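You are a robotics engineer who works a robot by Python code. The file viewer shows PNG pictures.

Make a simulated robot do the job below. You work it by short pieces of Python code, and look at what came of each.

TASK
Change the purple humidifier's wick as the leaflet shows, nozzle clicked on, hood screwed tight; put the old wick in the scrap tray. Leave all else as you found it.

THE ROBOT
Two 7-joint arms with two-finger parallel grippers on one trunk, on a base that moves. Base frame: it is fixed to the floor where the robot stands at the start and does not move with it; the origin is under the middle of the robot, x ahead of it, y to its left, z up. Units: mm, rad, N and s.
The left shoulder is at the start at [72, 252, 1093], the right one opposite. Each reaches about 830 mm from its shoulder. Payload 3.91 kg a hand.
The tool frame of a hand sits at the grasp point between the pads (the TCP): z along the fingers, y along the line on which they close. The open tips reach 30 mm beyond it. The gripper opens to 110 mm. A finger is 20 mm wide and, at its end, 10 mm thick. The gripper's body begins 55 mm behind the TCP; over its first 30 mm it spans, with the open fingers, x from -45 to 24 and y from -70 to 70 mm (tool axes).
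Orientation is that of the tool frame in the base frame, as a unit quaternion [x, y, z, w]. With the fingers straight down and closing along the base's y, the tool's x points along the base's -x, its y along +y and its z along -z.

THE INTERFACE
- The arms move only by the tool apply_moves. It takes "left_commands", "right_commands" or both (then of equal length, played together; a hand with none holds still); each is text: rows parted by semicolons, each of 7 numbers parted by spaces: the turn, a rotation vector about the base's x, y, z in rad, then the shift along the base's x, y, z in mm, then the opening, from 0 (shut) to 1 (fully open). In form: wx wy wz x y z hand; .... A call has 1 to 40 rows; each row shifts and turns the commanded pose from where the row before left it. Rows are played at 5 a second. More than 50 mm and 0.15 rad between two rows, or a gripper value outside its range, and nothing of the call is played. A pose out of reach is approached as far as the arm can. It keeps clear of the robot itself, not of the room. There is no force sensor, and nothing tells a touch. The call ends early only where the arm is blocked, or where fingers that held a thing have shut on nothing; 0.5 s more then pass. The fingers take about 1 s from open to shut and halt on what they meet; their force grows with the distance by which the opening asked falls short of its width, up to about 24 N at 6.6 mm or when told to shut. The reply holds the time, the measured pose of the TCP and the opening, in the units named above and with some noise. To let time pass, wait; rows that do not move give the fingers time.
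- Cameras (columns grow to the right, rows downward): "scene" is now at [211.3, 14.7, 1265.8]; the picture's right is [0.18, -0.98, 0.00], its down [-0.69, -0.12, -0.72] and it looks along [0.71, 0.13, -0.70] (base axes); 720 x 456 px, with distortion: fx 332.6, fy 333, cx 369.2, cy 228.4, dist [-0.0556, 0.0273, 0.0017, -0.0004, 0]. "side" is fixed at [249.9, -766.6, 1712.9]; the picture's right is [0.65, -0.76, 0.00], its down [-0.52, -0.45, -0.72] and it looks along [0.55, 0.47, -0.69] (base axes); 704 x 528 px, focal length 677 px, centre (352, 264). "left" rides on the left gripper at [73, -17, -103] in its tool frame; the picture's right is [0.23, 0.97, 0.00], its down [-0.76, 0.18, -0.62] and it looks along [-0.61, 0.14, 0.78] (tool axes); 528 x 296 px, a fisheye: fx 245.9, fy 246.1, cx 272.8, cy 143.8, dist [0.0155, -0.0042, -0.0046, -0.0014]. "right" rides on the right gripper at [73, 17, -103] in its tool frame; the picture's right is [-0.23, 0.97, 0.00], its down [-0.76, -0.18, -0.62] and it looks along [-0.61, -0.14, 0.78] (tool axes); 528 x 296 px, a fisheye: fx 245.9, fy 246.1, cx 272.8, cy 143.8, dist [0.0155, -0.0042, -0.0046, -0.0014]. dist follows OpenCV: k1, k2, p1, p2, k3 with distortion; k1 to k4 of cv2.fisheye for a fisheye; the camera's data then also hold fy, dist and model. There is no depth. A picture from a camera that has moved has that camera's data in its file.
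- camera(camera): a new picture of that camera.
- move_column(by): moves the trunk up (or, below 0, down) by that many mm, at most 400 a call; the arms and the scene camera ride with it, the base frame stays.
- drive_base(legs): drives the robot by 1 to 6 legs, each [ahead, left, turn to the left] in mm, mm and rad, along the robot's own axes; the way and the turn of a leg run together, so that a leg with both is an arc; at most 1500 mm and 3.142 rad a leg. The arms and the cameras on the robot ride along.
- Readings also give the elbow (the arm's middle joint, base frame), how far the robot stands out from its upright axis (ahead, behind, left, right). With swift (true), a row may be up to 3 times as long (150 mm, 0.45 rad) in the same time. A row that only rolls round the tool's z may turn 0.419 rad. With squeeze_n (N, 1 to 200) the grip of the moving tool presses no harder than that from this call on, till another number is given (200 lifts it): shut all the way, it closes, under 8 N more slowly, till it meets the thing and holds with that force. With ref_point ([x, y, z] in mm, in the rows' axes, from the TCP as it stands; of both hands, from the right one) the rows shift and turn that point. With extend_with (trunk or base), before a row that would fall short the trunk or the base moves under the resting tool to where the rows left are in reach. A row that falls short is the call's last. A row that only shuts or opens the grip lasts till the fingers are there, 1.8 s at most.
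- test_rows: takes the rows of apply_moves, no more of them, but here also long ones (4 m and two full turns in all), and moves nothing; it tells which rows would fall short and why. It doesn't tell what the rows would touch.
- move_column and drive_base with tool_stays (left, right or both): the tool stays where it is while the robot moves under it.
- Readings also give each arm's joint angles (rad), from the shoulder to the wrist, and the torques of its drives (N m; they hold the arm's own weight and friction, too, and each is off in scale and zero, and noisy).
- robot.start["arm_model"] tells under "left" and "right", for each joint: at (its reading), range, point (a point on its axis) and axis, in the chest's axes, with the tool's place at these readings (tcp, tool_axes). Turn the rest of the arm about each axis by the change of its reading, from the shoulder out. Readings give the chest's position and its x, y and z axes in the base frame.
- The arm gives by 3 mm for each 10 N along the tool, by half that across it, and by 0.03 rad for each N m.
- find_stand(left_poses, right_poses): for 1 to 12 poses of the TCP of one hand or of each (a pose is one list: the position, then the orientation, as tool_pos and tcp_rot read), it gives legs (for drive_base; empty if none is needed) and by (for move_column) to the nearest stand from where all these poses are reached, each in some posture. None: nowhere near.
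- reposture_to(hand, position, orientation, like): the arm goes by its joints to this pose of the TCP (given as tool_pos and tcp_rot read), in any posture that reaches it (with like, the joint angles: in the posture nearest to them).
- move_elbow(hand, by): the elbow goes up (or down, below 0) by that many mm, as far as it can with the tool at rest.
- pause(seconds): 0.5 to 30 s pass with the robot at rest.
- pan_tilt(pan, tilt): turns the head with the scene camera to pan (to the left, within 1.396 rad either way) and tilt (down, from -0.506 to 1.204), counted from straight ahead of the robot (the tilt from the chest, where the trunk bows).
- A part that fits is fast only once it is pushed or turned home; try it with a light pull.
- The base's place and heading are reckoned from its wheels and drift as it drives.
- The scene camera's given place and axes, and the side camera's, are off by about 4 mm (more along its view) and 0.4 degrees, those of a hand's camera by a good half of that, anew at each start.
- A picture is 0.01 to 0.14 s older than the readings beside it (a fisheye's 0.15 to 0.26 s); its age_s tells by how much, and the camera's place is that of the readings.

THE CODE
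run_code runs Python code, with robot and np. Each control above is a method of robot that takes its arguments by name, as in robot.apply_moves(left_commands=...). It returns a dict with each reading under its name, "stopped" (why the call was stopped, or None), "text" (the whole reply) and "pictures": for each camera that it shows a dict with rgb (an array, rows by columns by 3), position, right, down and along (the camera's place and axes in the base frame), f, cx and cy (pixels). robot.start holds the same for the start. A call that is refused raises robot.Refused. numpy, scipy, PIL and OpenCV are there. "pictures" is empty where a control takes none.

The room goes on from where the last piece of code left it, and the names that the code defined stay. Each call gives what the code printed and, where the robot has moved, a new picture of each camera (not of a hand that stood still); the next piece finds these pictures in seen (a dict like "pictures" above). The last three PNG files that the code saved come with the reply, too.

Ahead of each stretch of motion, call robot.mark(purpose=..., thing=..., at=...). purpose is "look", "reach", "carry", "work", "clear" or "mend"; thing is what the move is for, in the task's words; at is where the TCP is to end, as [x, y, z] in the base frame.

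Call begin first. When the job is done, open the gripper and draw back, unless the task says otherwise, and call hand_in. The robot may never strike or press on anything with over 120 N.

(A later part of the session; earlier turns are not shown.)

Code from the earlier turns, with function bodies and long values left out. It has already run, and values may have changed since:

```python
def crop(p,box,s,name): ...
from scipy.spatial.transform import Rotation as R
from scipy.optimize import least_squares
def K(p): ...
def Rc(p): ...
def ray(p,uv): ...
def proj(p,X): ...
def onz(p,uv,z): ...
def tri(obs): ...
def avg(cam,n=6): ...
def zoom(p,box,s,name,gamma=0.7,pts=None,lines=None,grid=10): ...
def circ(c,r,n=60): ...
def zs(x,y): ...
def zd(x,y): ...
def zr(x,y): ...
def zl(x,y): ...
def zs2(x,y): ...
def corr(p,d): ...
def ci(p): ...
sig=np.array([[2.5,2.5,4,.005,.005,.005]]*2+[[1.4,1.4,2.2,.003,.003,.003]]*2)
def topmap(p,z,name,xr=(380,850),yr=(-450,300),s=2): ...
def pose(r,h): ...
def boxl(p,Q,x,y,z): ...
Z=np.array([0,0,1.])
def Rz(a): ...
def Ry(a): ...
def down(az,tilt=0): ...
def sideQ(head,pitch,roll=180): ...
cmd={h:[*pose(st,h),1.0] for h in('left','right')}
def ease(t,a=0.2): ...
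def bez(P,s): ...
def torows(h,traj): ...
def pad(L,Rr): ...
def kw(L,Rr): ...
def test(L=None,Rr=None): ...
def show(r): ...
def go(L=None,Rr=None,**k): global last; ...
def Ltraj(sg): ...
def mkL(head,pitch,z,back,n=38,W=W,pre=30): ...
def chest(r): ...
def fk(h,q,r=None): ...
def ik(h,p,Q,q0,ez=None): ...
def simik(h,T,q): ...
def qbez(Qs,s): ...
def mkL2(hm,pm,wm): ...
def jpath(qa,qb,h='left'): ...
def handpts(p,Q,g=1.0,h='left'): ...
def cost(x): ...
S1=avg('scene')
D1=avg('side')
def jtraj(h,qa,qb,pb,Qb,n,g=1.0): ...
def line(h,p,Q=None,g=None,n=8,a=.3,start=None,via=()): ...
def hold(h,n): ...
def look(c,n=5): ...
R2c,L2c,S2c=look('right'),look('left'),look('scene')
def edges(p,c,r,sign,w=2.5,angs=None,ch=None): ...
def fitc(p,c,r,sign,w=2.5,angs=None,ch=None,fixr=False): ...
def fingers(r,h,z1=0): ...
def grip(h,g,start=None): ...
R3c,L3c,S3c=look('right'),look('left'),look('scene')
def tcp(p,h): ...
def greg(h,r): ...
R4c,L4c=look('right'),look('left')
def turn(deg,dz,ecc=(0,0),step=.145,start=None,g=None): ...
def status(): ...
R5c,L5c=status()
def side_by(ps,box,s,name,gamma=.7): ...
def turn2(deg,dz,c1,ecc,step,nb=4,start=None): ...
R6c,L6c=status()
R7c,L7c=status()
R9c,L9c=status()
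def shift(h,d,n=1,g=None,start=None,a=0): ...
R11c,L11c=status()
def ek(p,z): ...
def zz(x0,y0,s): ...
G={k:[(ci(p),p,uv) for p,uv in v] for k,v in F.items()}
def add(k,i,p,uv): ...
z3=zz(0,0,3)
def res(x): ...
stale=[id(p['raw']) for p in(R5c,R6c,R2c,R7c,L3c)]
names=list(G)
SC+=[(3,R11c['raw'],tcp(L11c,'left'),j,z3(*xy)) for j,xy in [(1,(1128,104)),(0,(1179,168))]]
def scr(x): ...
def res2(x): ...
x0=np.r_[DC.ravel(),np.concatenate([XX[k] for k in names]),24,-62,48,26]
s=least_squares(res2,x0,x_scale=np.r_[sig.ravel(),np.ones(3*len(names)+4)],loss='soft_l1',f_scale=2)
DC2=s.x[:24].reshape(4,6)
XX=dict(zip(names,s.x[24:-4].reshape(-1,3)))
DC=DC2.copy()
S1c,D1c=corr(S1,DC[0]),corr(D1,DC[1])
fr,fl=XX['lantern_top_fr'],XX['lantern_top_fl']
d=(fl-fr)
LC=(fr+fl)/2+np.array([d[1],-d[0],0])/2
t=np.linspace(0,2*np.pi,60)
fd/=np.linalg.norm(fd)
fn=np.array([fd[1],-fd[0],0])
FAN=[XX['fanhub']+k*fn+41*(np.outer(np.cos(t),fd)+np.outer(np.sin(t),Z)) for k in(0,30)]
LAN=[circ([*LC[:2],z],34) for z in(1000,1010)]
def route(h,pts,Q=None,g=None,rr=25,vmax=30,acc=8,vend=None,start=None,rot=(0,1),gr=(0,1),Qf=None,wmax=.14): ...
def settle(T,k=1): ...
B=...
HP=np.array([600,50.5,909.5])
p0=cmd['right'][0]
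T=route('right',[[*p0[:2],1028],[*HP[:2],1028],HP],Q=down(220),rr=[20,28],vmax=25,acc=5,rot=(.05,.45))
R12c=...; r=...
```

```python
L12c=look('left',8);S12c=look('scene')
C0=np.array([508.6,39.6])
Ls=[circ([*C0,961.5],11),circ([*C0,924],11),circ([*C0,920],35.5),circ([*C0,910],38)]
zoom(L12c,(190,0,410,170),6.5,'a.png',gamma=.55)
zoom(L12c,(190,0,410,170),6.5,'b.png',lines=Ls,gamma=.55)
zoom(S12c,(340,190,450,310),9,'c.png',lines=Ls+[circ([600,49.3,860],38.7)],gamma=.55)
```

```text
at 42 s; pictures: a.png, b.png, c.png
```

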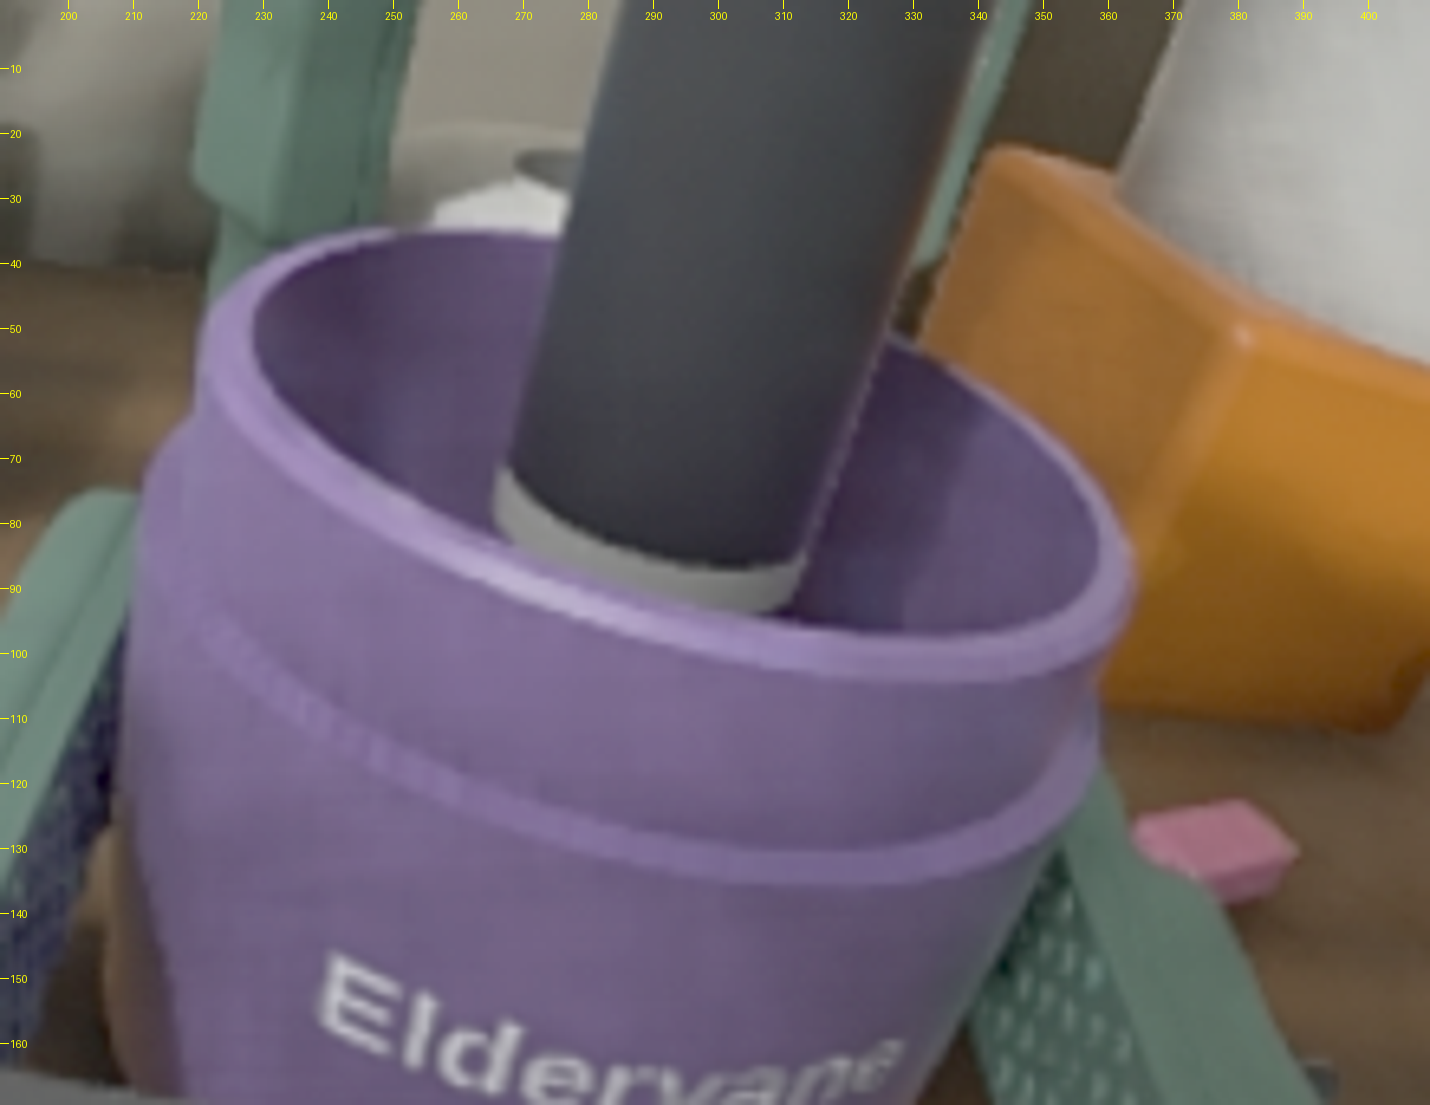

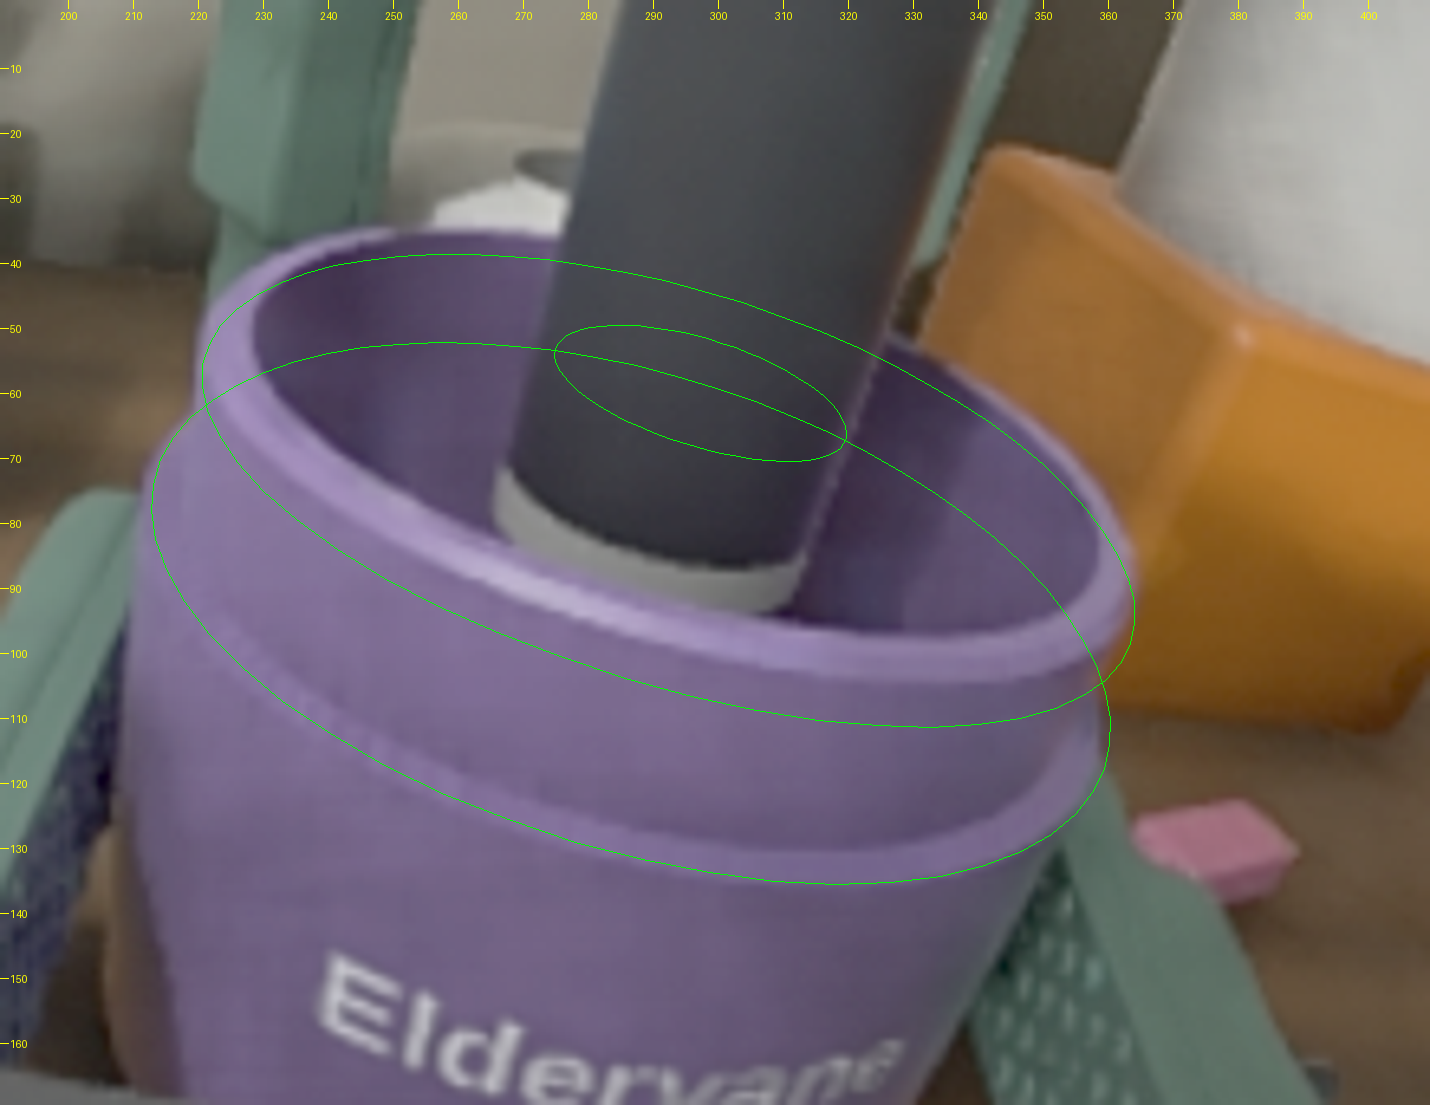

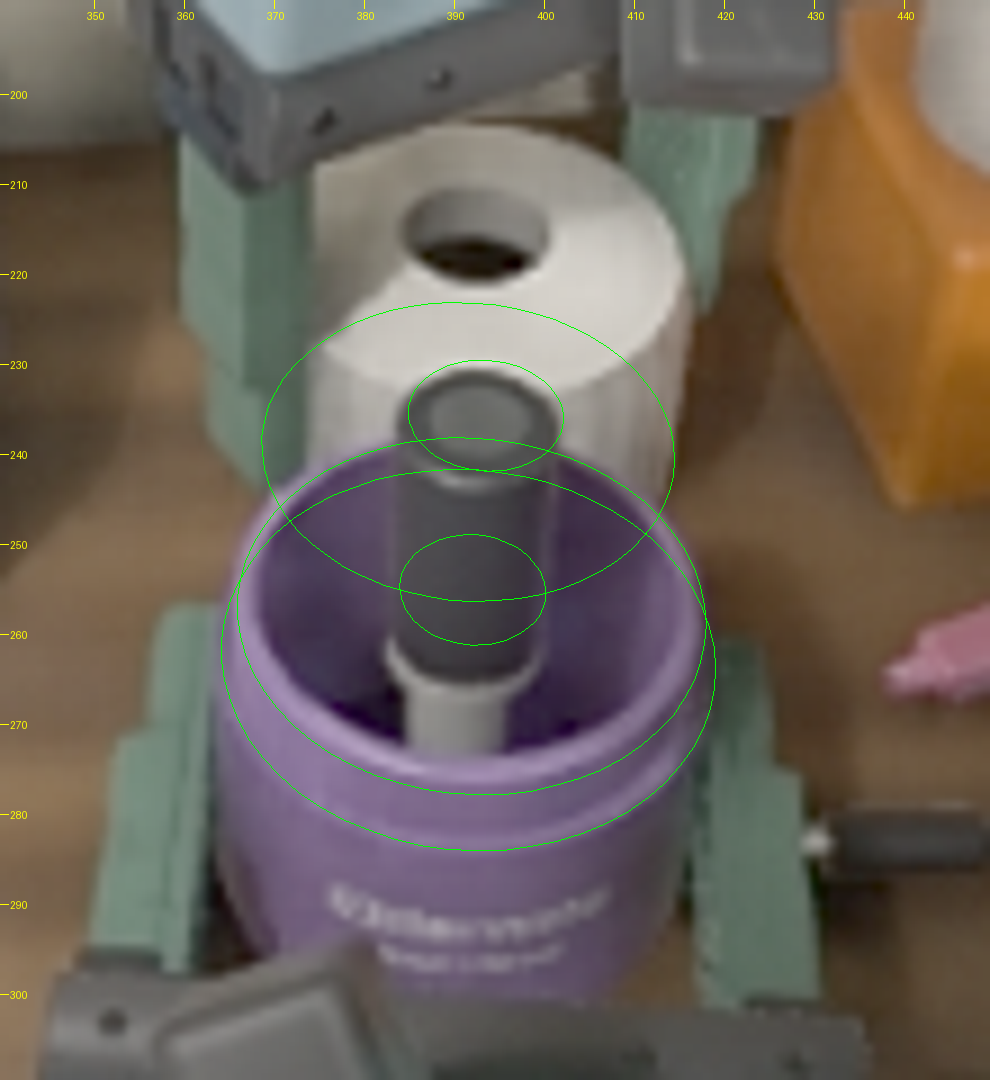

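```python
C0=np.array([508.8,40.3])
T=shift('right',[0,0,-1.5]);T+=grip('right',.82,T[-1])
robot.mark(purpose='clear',thing='hood',at=[600,50,908])
r=go(None,T);R13c=look('right');print(tcp(R13c,'right')[0]);HOOD_DOWN=list(cmd['right'])
T=route('right',[[*HP[:2],1012],[*C0,1012],[*C0,965]],Q=down(130),g=.42,rr=[25,22],vmax=25,acc=6,rot=(.33,.92),gr=(.25,.8))
for t in T:
    B=t[0]+t[1].apply([[x,y,z] for x in np.linspace(-24,24,3) for y in np.linspace(-63,63,9) for z in np.linspace(-115,-55,4)]+[[x,y*(55*t[2]+15),z] for x in(-10,10) for y in(-1,1) for z in(-50,-30,-10,10,30)])
    print(t[0].round(),round(t[2],2),[np.linalg.norm(B[:,None]-np.vstack(O)[None],axis=2).min().round() for O in(FAN,LAN,[circ([*C0,961],12)])])
r=test(None,T)
```

```text
left [496.2  39.  891.2] err [ 0.972 -0.953  0.293] rot [ 0.001  0.001 -0.   ] open 75.1 
   q [0.873, 0.168, -1.047, 2.061, -0.962, -1.393, -2.082] tq [9.41, -3.77, 3.92, 6.51, -1.12, 0.53, -0.02]
right [601.4  49.9 909. ] err [ 1.4 -0.6  1. ] rot [-0.001  0.002 -0.002] open 90.6 
   q [2.122, -0.115, -1.593, 0.843, -1.534, 1.567, -2.882] tq [21.17, -1.47, 7.53, 0.63, 0.13, 0.08, 0.06]
t 42.3 stopped None chest [54.6, 0.6, 1102.8]
[600.044  48.399 910.874]
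[600.  50. 909.] 0.82 [np.float64(26.0), np.float64(15.0), np.float64(41.0)]
[600.  50. 910.] 0.82 [np.float64(26.0), np.float64(15.0), np.float64(41.0)]
[600.  50. 913.] 0.82 [np.float64(26.0), np.float64(15.0), np.float64(41.0)]
[600.  50. 917.] 0.82 [np.float64(26.0), np.float64(15.0), np.float64(42.0)]
[600.  50. 922.] 0.82 [np.float64(27.0), np.float64(15.0), np.float64(44.0)]
[600.  50. 928.] 0.82 [np.float64(26.0), np.float64(15.0), np.float64(46.0)]
[600.  50. 935.] 0.82 [np.float64(26.0), np.float64(14.0), np.float64(50.0)]
[600.  50. 944.] 0.82 [np.float64(27.0), np.float64(15.0), np.float64(55.0)]
[600.  50. 953.] 0.82 [np.float64(29.0), np.float64(15.0), np.float64(55.0)]
[600.  50. 964.] 0.82 [np.float64(32.0), np.float64(17.0), np.float64(56.0)]
[600.  50. 974.] 0.79 [np.float64(34.0), np.float64(23.0), np.float64(55.0)]
[600.  50. 984.] 0.76 [np.float64(36.0), np.float64(24.0), np.float64(55.0)]
[599.  50. 995.] 0.72 [np.float64(36.0), np.float64(26.0), np.float64(58.0)]
[ 595.   50. 1004.] 0.69 [np.float64(38.0), np.float64(31.0), np.float64(63.0)]
[ 587.   49. 1010.] 0.65 [np.float64(38.0), np.float64(34.0), np.float64(64.0)]
[ 577.   48. 1012.] 0.62 [np.float64(39.0), np.float64(42.0), np.float64(63.0)]
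[ 567.   47. 1012.] 0.59 [np.float64(41.0), np.float64(53.0), np.float64(58.0)]
[ 556.   46. 1012.] 0.55 [np.float64(44.0), np.float64(66.0), np.float64(46.0)]
[ 546.   44. 1012.] 0.52 [np.float64(47.0), np.float64(80.0), np.float64(36.0)]
[ 536.   43. 1012.] 0.49 [np.float64(52.0), np.float64(95.0), np.float64(30.0)]
[ 526.   42. 1012.] 0.45 [np.float64(58.0), np.float64(109.0), np.float64(28.0)]
[ 516.   41. 1008.] 0.42 [np.float64(64.0), np.float64(118.0), np.float64(28.0)]
[ 511.   40. 1001.] 0.42 [np.float64(63.0), np.float64(117.0), np.float64(28.0)]
[509.  40. 992.] 0.42 [np.float64(58.0), np.float64(112.0), np.float64(27.0)]
[509.  40. 985.] 0.42 [np.float64(55.0), np.float64(108.0), np.float64(28.0)]
[509.  40. 979.] 0.42 [np.float64(51.0), np.float64(107.0), np.float64(29.0)]
[509.  40. 974.] 0.42 [np.float64(49.0), np.float64(106.0), np.float64(28.0)]
[509.  40. 970.] 0.42 [np.float64(47.0), np.float64(105.0), np.float64(27.0)]
[509.  40. 967.] 0.42 [np.float64(46.0), np.float64(105.0), np.float64(28.0)]
[509.  40. 966.] 0.42 [np.float64(46.0), np.float64(104.0), np.float64(28.0)]
[509.  40. 965.] 0.42 [np.float64(46.0), np.float64(104.0), np.float64(28.0)]
every row is in reach
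at 42 s; pictures: scene, right, side
```

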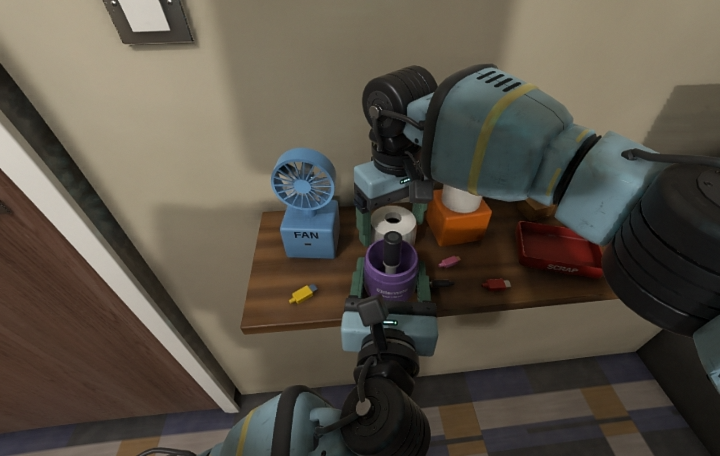

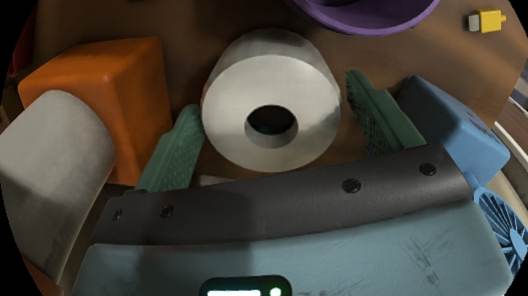

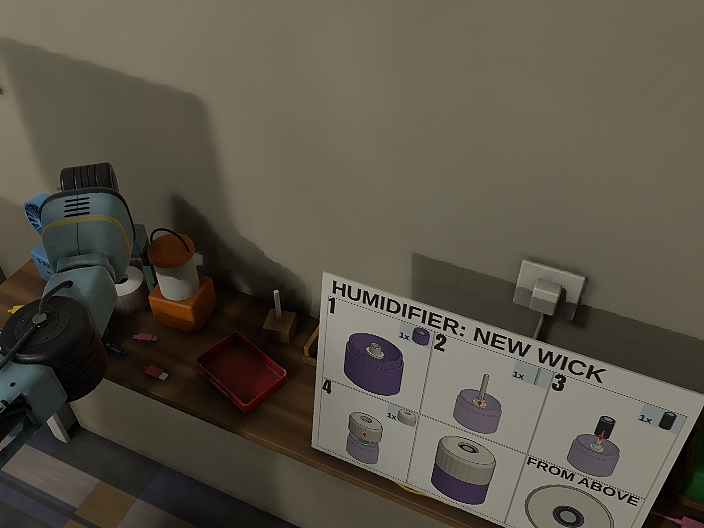

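```python
def route(h,pts,Q=None,g=None,rr=25,vmax=30,acc=8,start=None,rot=(0,1),gr=(0,1),Qf=None,wmax=.145):
    p0,Q0,g0=start or cmd[h];P=[np.array(p0,float)]+[np.array(p,float) for p in pts]
    D=[P[0]]
    for i in range(1,len(P)-1):
        a,b,c=P[i-1:i+2];la,lc=np.linalg.norm(a-b),np.linalg.norm(c-b);r_=rr[i-1] if np.ndim(rr) else rr
        A=b+(a-b)/la*min(r_,la*(1 if i==1 else .5));C=b+(c-b)/lc*min(r_,lc*(1 if i==len(P)-2 else .5))
        D+=[bez([A,b,C],s) for s in np.linspace(0,1,15)]
    D=np.array(D+[P[-1]]);S=np.r_[0,np.cumsum(np.linalg.norm(np.diff(D,axis=0),axis=1)+1e-9)];Lt=S[-1]
    Q=Q0 if Q is None else Q;g=g0 if g is None else g;w=(Q*Q0.inv()).as_rotvec()
    Qf=Qf or (lambda s:R.from_rotvec(w*s)*Q0)
    Qs=lambda s:Qf(ease((s-rot[0])/(rot[1]-rot[0]),.15))
    N=300;ss=np.linspace(0,1,N+1);ds=Lt/N;qq=[Qs(s) for s in ss]
    dw=np.array([(b*a.inv()).magnitude() for a,b in zip(qq[:-1],qq[1:])]);dw=np.maximum(np.r_[dw,0],np.r_[0,dw])
    v=np.minimum(vmax,wmax*ds/(dw+1e-9));v[0]=v[-1]=0
    for i in range(N): v[i+1]=min(v[i+1],np.sqrt(v[i]**2+2*acc*ds))
    for i in range(N,0,-1): v[i-1]=min(v[i-1],np.sqrt(v[i]**2+2*acc*ds))
    tt=np.r_[0,np.cumsum(2*ds/(v[1:]+v[:-1]))];n=int(np.ceil(tt[-1]));T=[]
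    for i in range(1,n+1):
        s=np.interp(tt[-1]*i/n,tt,ss);p=np.array([np.interp(s*Lt,S,D[:,k]) for k in range(3)])
        T.append((p,Qs(s),g0+(g-g0)*np.clip((s-gr[0])/(gr[1]-gr[0]),0,1)))
    return T
T=route('right',[[*HP[:2],1012],[*C0,1012],[*C0,964]],Q=down(130),g=.42,rr=[25,22],vmax=25,acc=6,rot=(.33,.92),gr=(.25,.8))
print(len(T))
robot.mark(purpose='reach',thing='nozzle',at=[509,40,964])
r=go(None,settle(T));R14c,L14c=status()
for z in(959,961,963): print(z,fitc(R14c,[*C0,z],7.3,-1,w=3))
for p in(R12c,R13c):
    for z in(908,911,914): print(z,fitc(p,onz(p,np.array([271.5,128]),z),13.7,1,w=3))
Ls=[circ([*C0,961],11.7),circ([*C0,915],11.7),circ([*C0,922.5],35),circ([*C0,910],38)]
zoom(R14c,(170,0,390,200),6,'a.png',lines=Ls,gamma=.55)
zoom(L14c,(190,0,410,170),6.5,'b.png',lines=Ls,gamma=.55)
```

```text
20
left [496.2  39.  891.3] err [ 0.972 -0.953  0.393] rot [ 0.001  0.001 -0.   ] open 75.1 
   q [0.876, 0.166, -1.045, 2.065, -0.96, -1.395, -2.086] tq [9.43, -4.27, 3.98, 6.46, -1.16, 0.49, -0.06]
right [509.1  38.9 965.5] err [ 0.3 -1.4  1.5] rot [ 0.004 -0.002 -0.003] open 47.8 
   q [2.274, 0.084, -1.609, 1.396, -1.396, 1.574, -0.958] tq [19.87, -0.4, 9.73, -1.24, 0.19, 0.13, 0.05]
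t 46.6 stopped None chest [55.3, 0.1, 1102.5]
R true [509.41   37.074 965.096] -cmd [ 0.61  -3.226  1.096] [ 0.002 -0.001 -0.003] | L true [495.303  39.326 888.783] [-0.     0.002  0.002]
resid [ 0.388 -1.769  0.295  0.191  0.069  0.598  0.05 ]
959 (array([508.049,  37.965, 959.   ]), np.float64(6.948178996653454), np.float64(0.0499990582637766))
961 (array([507.479,  39.127, 961.   ]), np.float64(6.817256077609784), np.float64(0.07208230435973517))
963 (array([506.905,  40.285, 963.   ]), np.float64(6.688232873873374), np.float64(0.049973834561229946))
908 (array([604.016,  51.387, 908.   ]), np.float64(14.047174526496796), np.float64(0.0869383670545485))
911 (array([602.063,  50.401, 911.   ]), np.float64(13.635599641505582), np.float64(0.08353743342000541))
914 (array([600.116,  49.404, 914.   ]), np.float64(13.229714924906974), np.float64(0.08444110005268524))
908 (array([601.739,  49.059, 908.   ]), np.float64(13.807012757370101), np.float64(0.0852030391163412))
911 (array([599.865,  48.116, 911.   ]), np.float64(13.409769483195097), np.float64(0.09003291894412513))
914 (array([597.994,  47.176, 914.   ]), np.float64(13.01548779015411), np.float64(0.04991475554532521))
at 47 s; pictures: scene, right, side, a.png, b.png
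```

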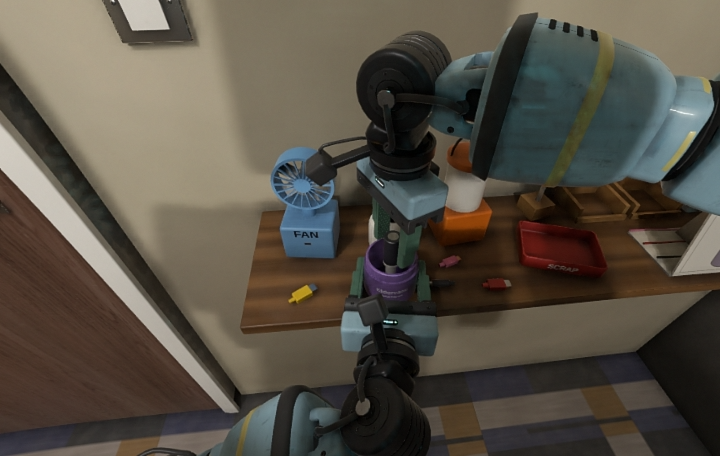

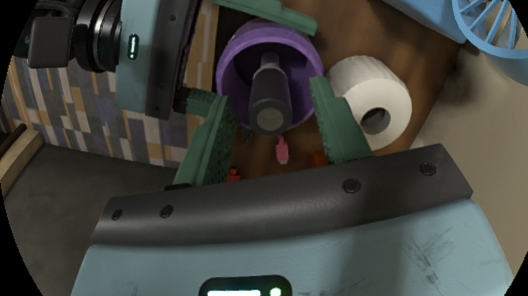

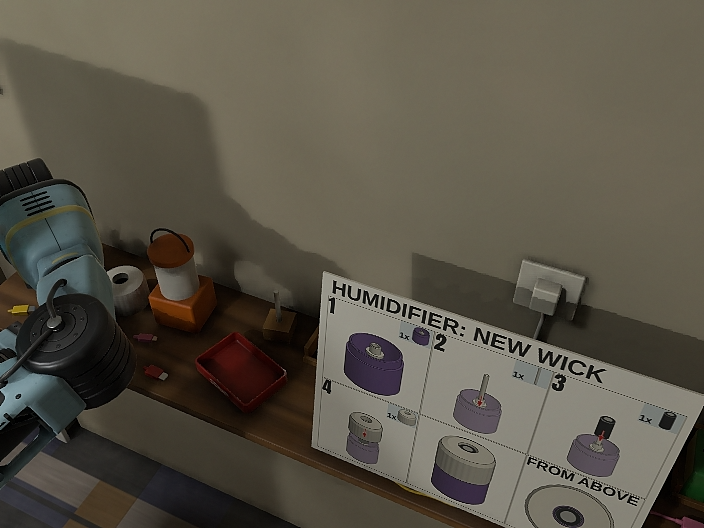

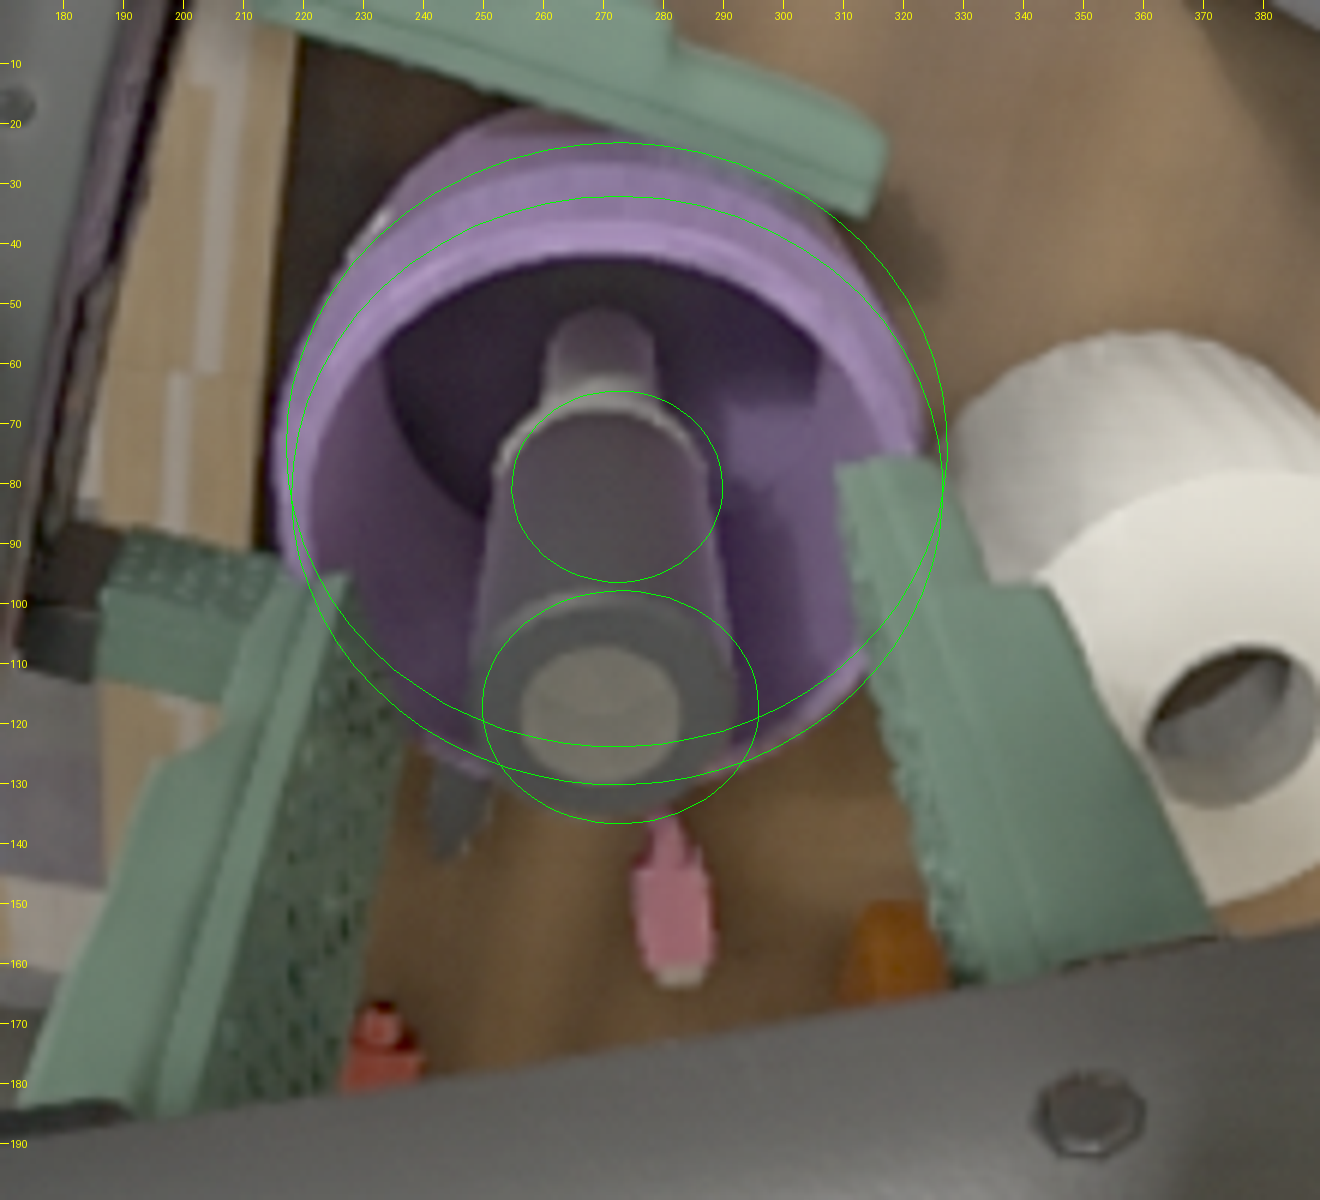

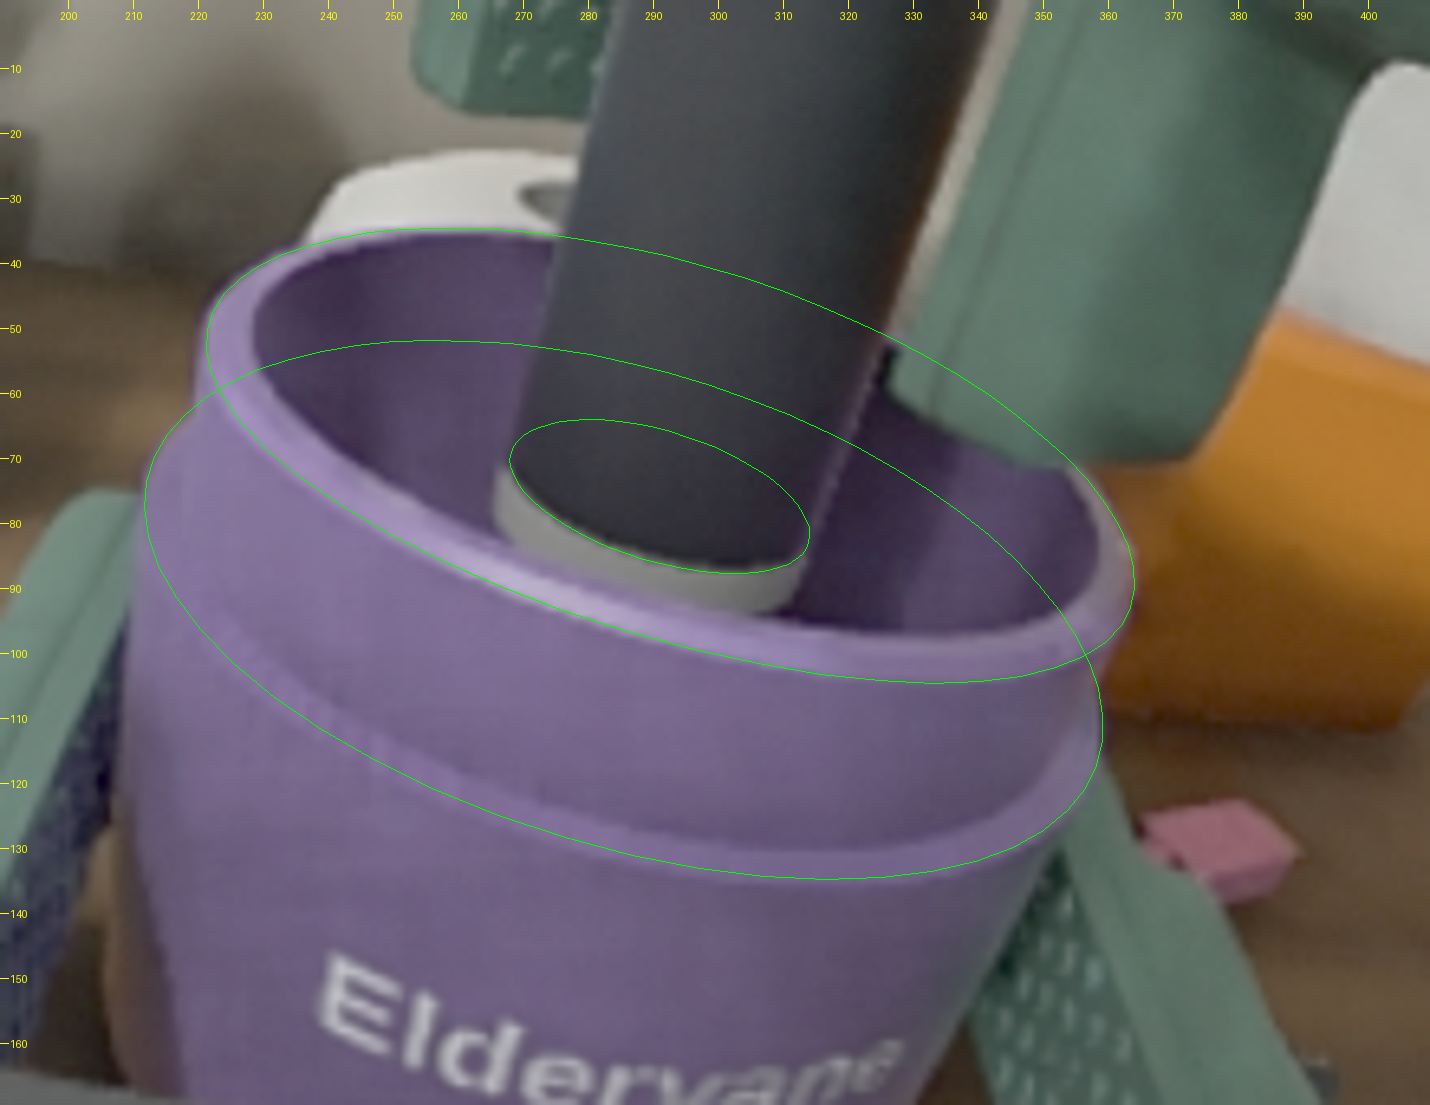

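```python
robot.mark(purpose='reach',thing='nozzle',at=[507,42,964])
T=shift('right',[-1.8,2.6,0],n=2,g=.3);T+=grip('right',0,T[-1])
r=go(None,settle(T,2));R15c,L15c=status();NOZ_ON=list(cmd['right'])
if 18<r['right_opening']<25:
    robot.mark(purpose='work',thing='nozzle',at=[507,42,988])
    r=go(shift('left',[0,0,-2.5],n=4),settle(shift('right',[0,0,24],n=8)));R16c,L16c=status()
    side_by([L15c,L16c],(190,0,410,200),3.5,'a.png');side_by([R15c,R16c],(170,0,390,200),3.5,'b.png')
```

```text
left [496.4  39.1 891.3] err [ 1.172 -0.853  0.393] rot [0.001 0.002 0.003] open 75.1 
   q [0.876, 0.166, -1.045, 2.065, -0.958, -1.396, -2.087] tq [9.74, -4.23, 3.59, 6.44, -1.08, 0.59, -0.04]
right [506.4  43.  965.5] err [-0.6  0.1  1.5] rot [ 0.003  0.001 -0.001] open 23.1 
   q [2.274, 0.079, -1.607, 1.401, -1.396, 1.574, -0.948] tq [19.96, 0.95, 9.78, -1.63, -0.04, 0.04, 0.12]
t 48.1 stopped None chest [55.2, 0.1, 1102.5]
R true [506.187  42.389 965.482] -cmd [-0.813 -0.511  1.482] [ 0.003 -0.    -0.001] | L true [495.52   39.287 888.776] [-0.     0.003  0.002]
resid [ 0.555 -0.444  0.302 -0.194 -0.166  0.54   0.12 ]
left [496.6  39.  891.1] err [ 1.372 -0.953  2.693] rot [ 0.004 -0.004 -0.   ] open 75.1 
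   q [0.876, 0.168, -1.045, 2.061, -0.962, -1.391, -2.086] tq [7.24, -2.88, 2.76, 4.98, -0.19, -0.05, 0.1]
right [506.6  43.9 989.4] err [-0.4  1.   1.4] rot [ 0.004 -0.002 -0.001] open 23.1 
   q [2.306, 0.072, -1.581, 1.381, -1.37, 1.609, -0.956] tq [19.91, 0.25, 9.54, -0.88, 0.19, 0.15, 0.05]
t 50.1 stopped None chest [55.1, 0.1, 1102.5]
R true [506.133  42.291 988.132] -cmd [-0.867 -0.609  0.132] [0.004 0.    0.   ] | L true [495.58   38.449 888.406] [ 0.003 -0.001  0.001]
resid [ 0.488 -1.433  0.084  0.764  0.122  0.741  0.05 ]
at 50 s; pictures: scene, right, side, a.png, b.png
```

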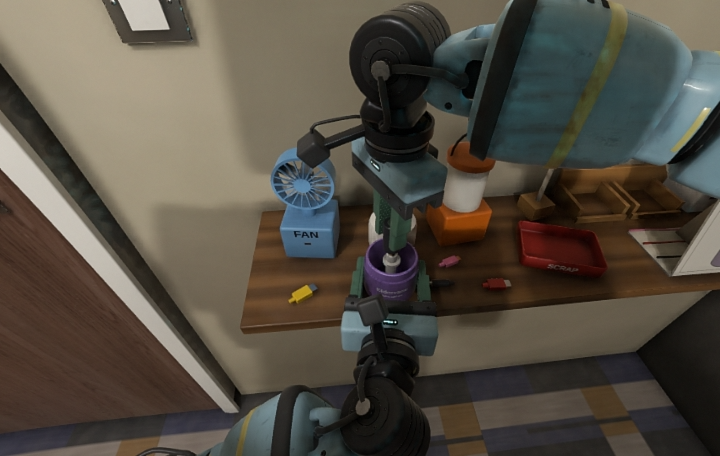

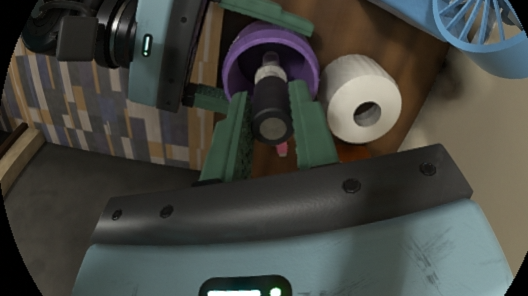

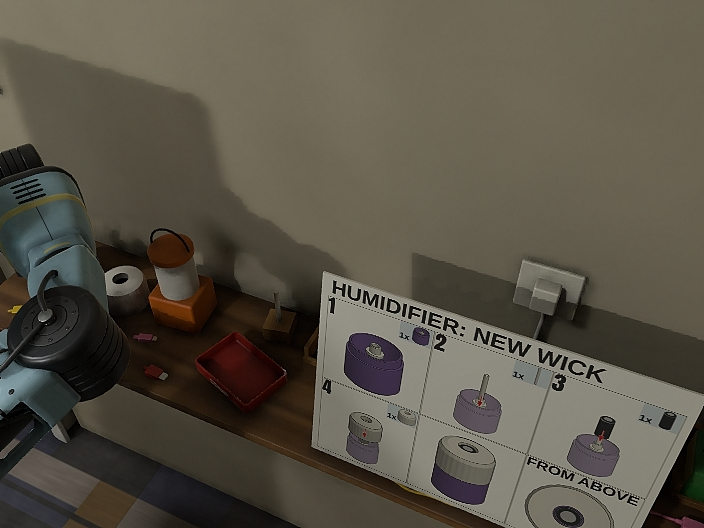

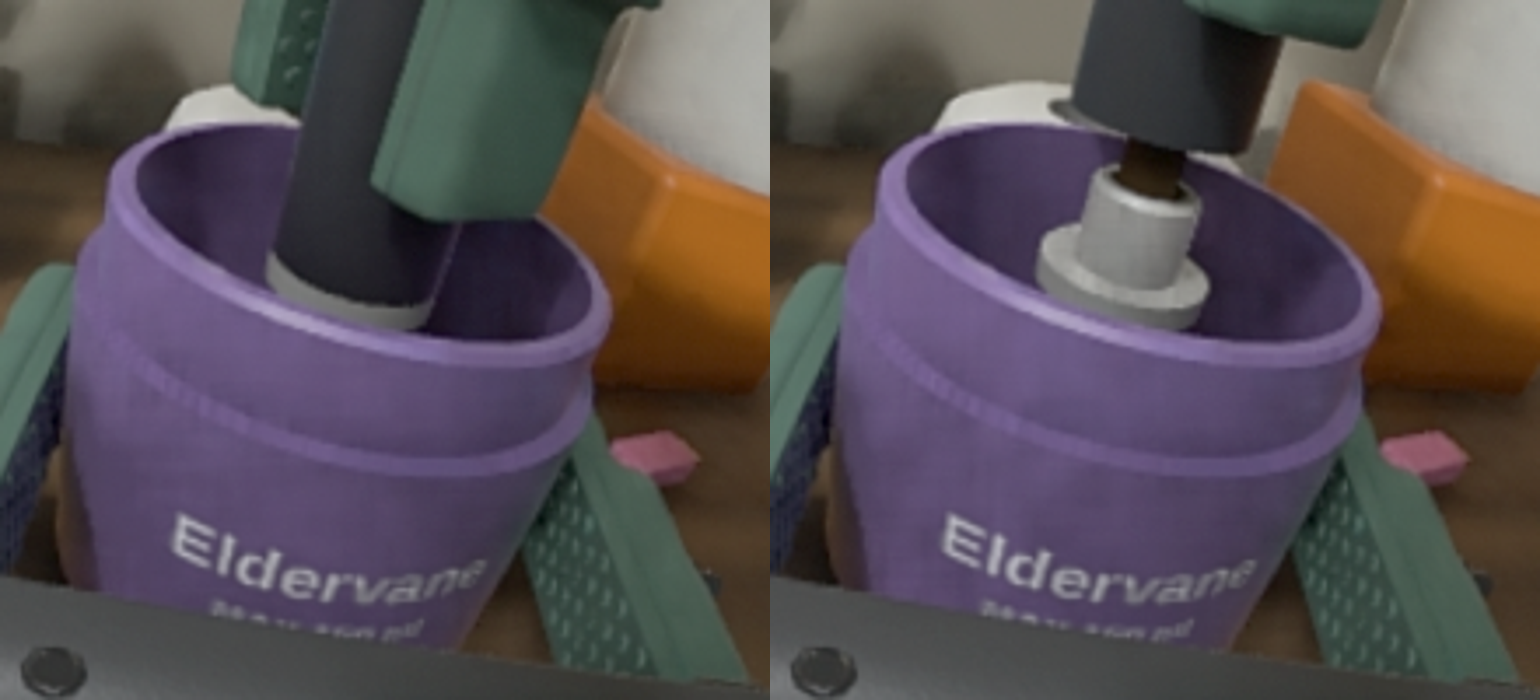

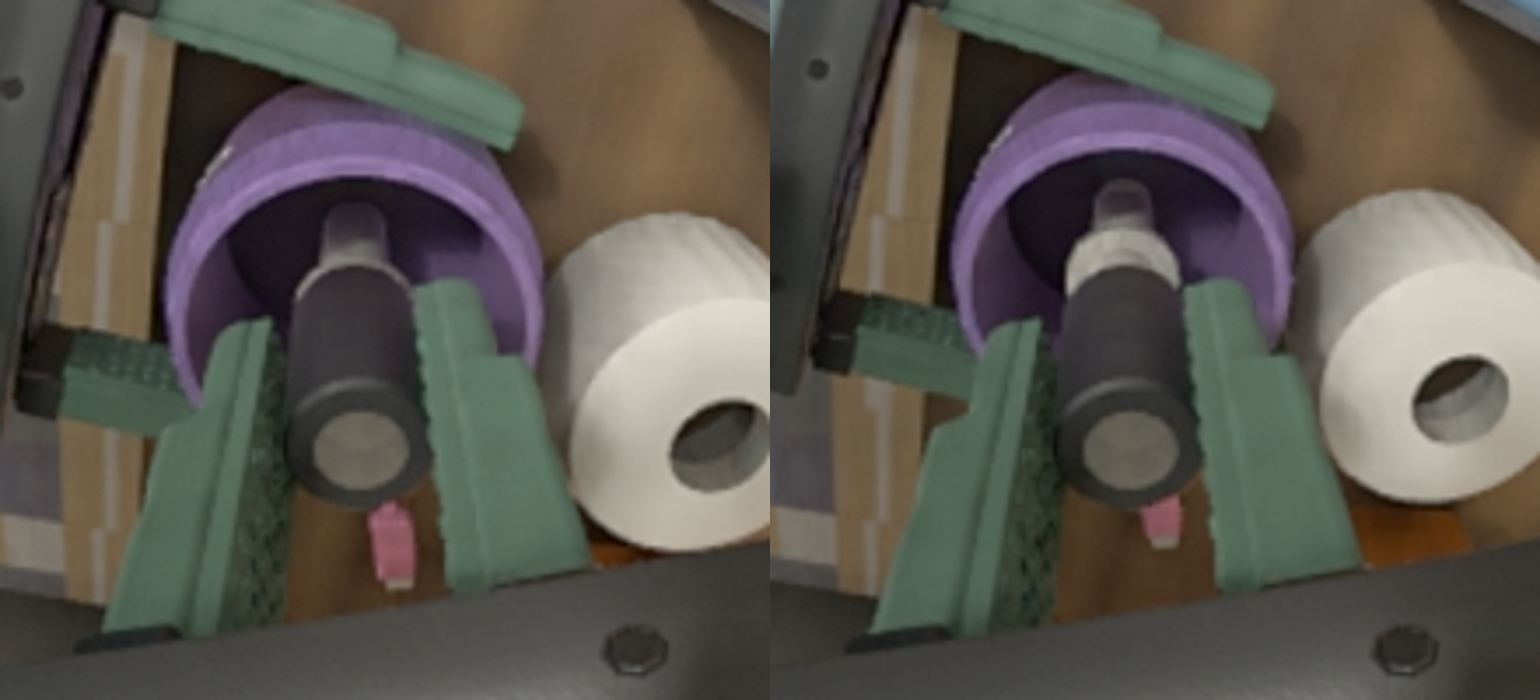

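```python
NP=np.array([568,-110,906.0]);p0=cmd['right'][0]
T=route('right',[[*p0[:2],1034],[530,-70,1034],[*NP[:2],985],NP],Q=down(175),rr=[14,45,35],vmax=28,acc=5,rot=(.18,.6))
def clear(T,objs):
    m=[1e9]*len(objs)
    for t in T:
        B=t[0]+t[1].apply([[x,y,z] for x in np.linspace(-24,24,3) for y in np.linspace(-63,63,13) for z in np.linspace(-115,-55,7)]+[[x,y*(55*t[2]+15),z] for x in(-10,10) for y in(-1,1) for z in(-50,-30,-10,10,30)]+[[-45,y,z] for y in(-15,0,15) for z in(-75,-90,-110)]+[[x,y,z] for x in(60,95) for y in(0,35) for z in(-88,-120)])
        m=[min(a,np.linalg.norm(B[:,None]-np.vstack(O)[None],axis=2).min()) for a,O in zip(m,objs)]
    return np.round(m)
print(len(T),clear(T,(FAN,LAN)))
r=test(None,T)
if 'every row is in reach' in r['text'] and clear(T,(FAN,LAN)).min()>12:
    robot.mark(purpose='carry',thing='nozzle',at=NP.tolist())
    r=go(None,settle(T));R17c,L17c=status()
    side_by([R16c,R17c],(170,0,390,200),3.5,'b.png')
    zoom(L17c,(250,0,528,200),5,'a.png',gamma=.55)
```

```text
18 [56. 17.]
every row is in reach
left [496.2  39.1 891.1] err [ 0.972 -0.853  2.693] rot [ 0.002 -0.002  0.001] open 75.1 
   q [0.871, 0.169, -1.049, 2.056, -0.965, -1.388, -2.075] tq [7.2, -2.95, 2.82, 4.64, 0.02, -0.04, 0.04]
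right [ 567.3 -108.   907.5] err [-0.7  2.   1.5] rot [-0.    -0.004 -0.001] open 23.1 
   q [2.129, 0.419, -1.609, 1.468, -1.541, 1.546, -2.004] tq [18.28, -0.41, 8.73, 0.87, 0.12, 0.04, 0.1]
t 53.9 stopped None chest [54.2, -0.2, 1104.6]
R true [ 566.992 -110.193  908.441] -cmd [-1.008 -0.193  2.441] [-0.    -0.002 -0.002] | L true [495.263  38.523 888.379] [ 0.003 -0.001  0.002]
resid [-2.73  -0.444 -0.8    1.152  0.374  0.375  0.1  ]
at 54 s; pictures: scene, right, side, b.png, a.png
```

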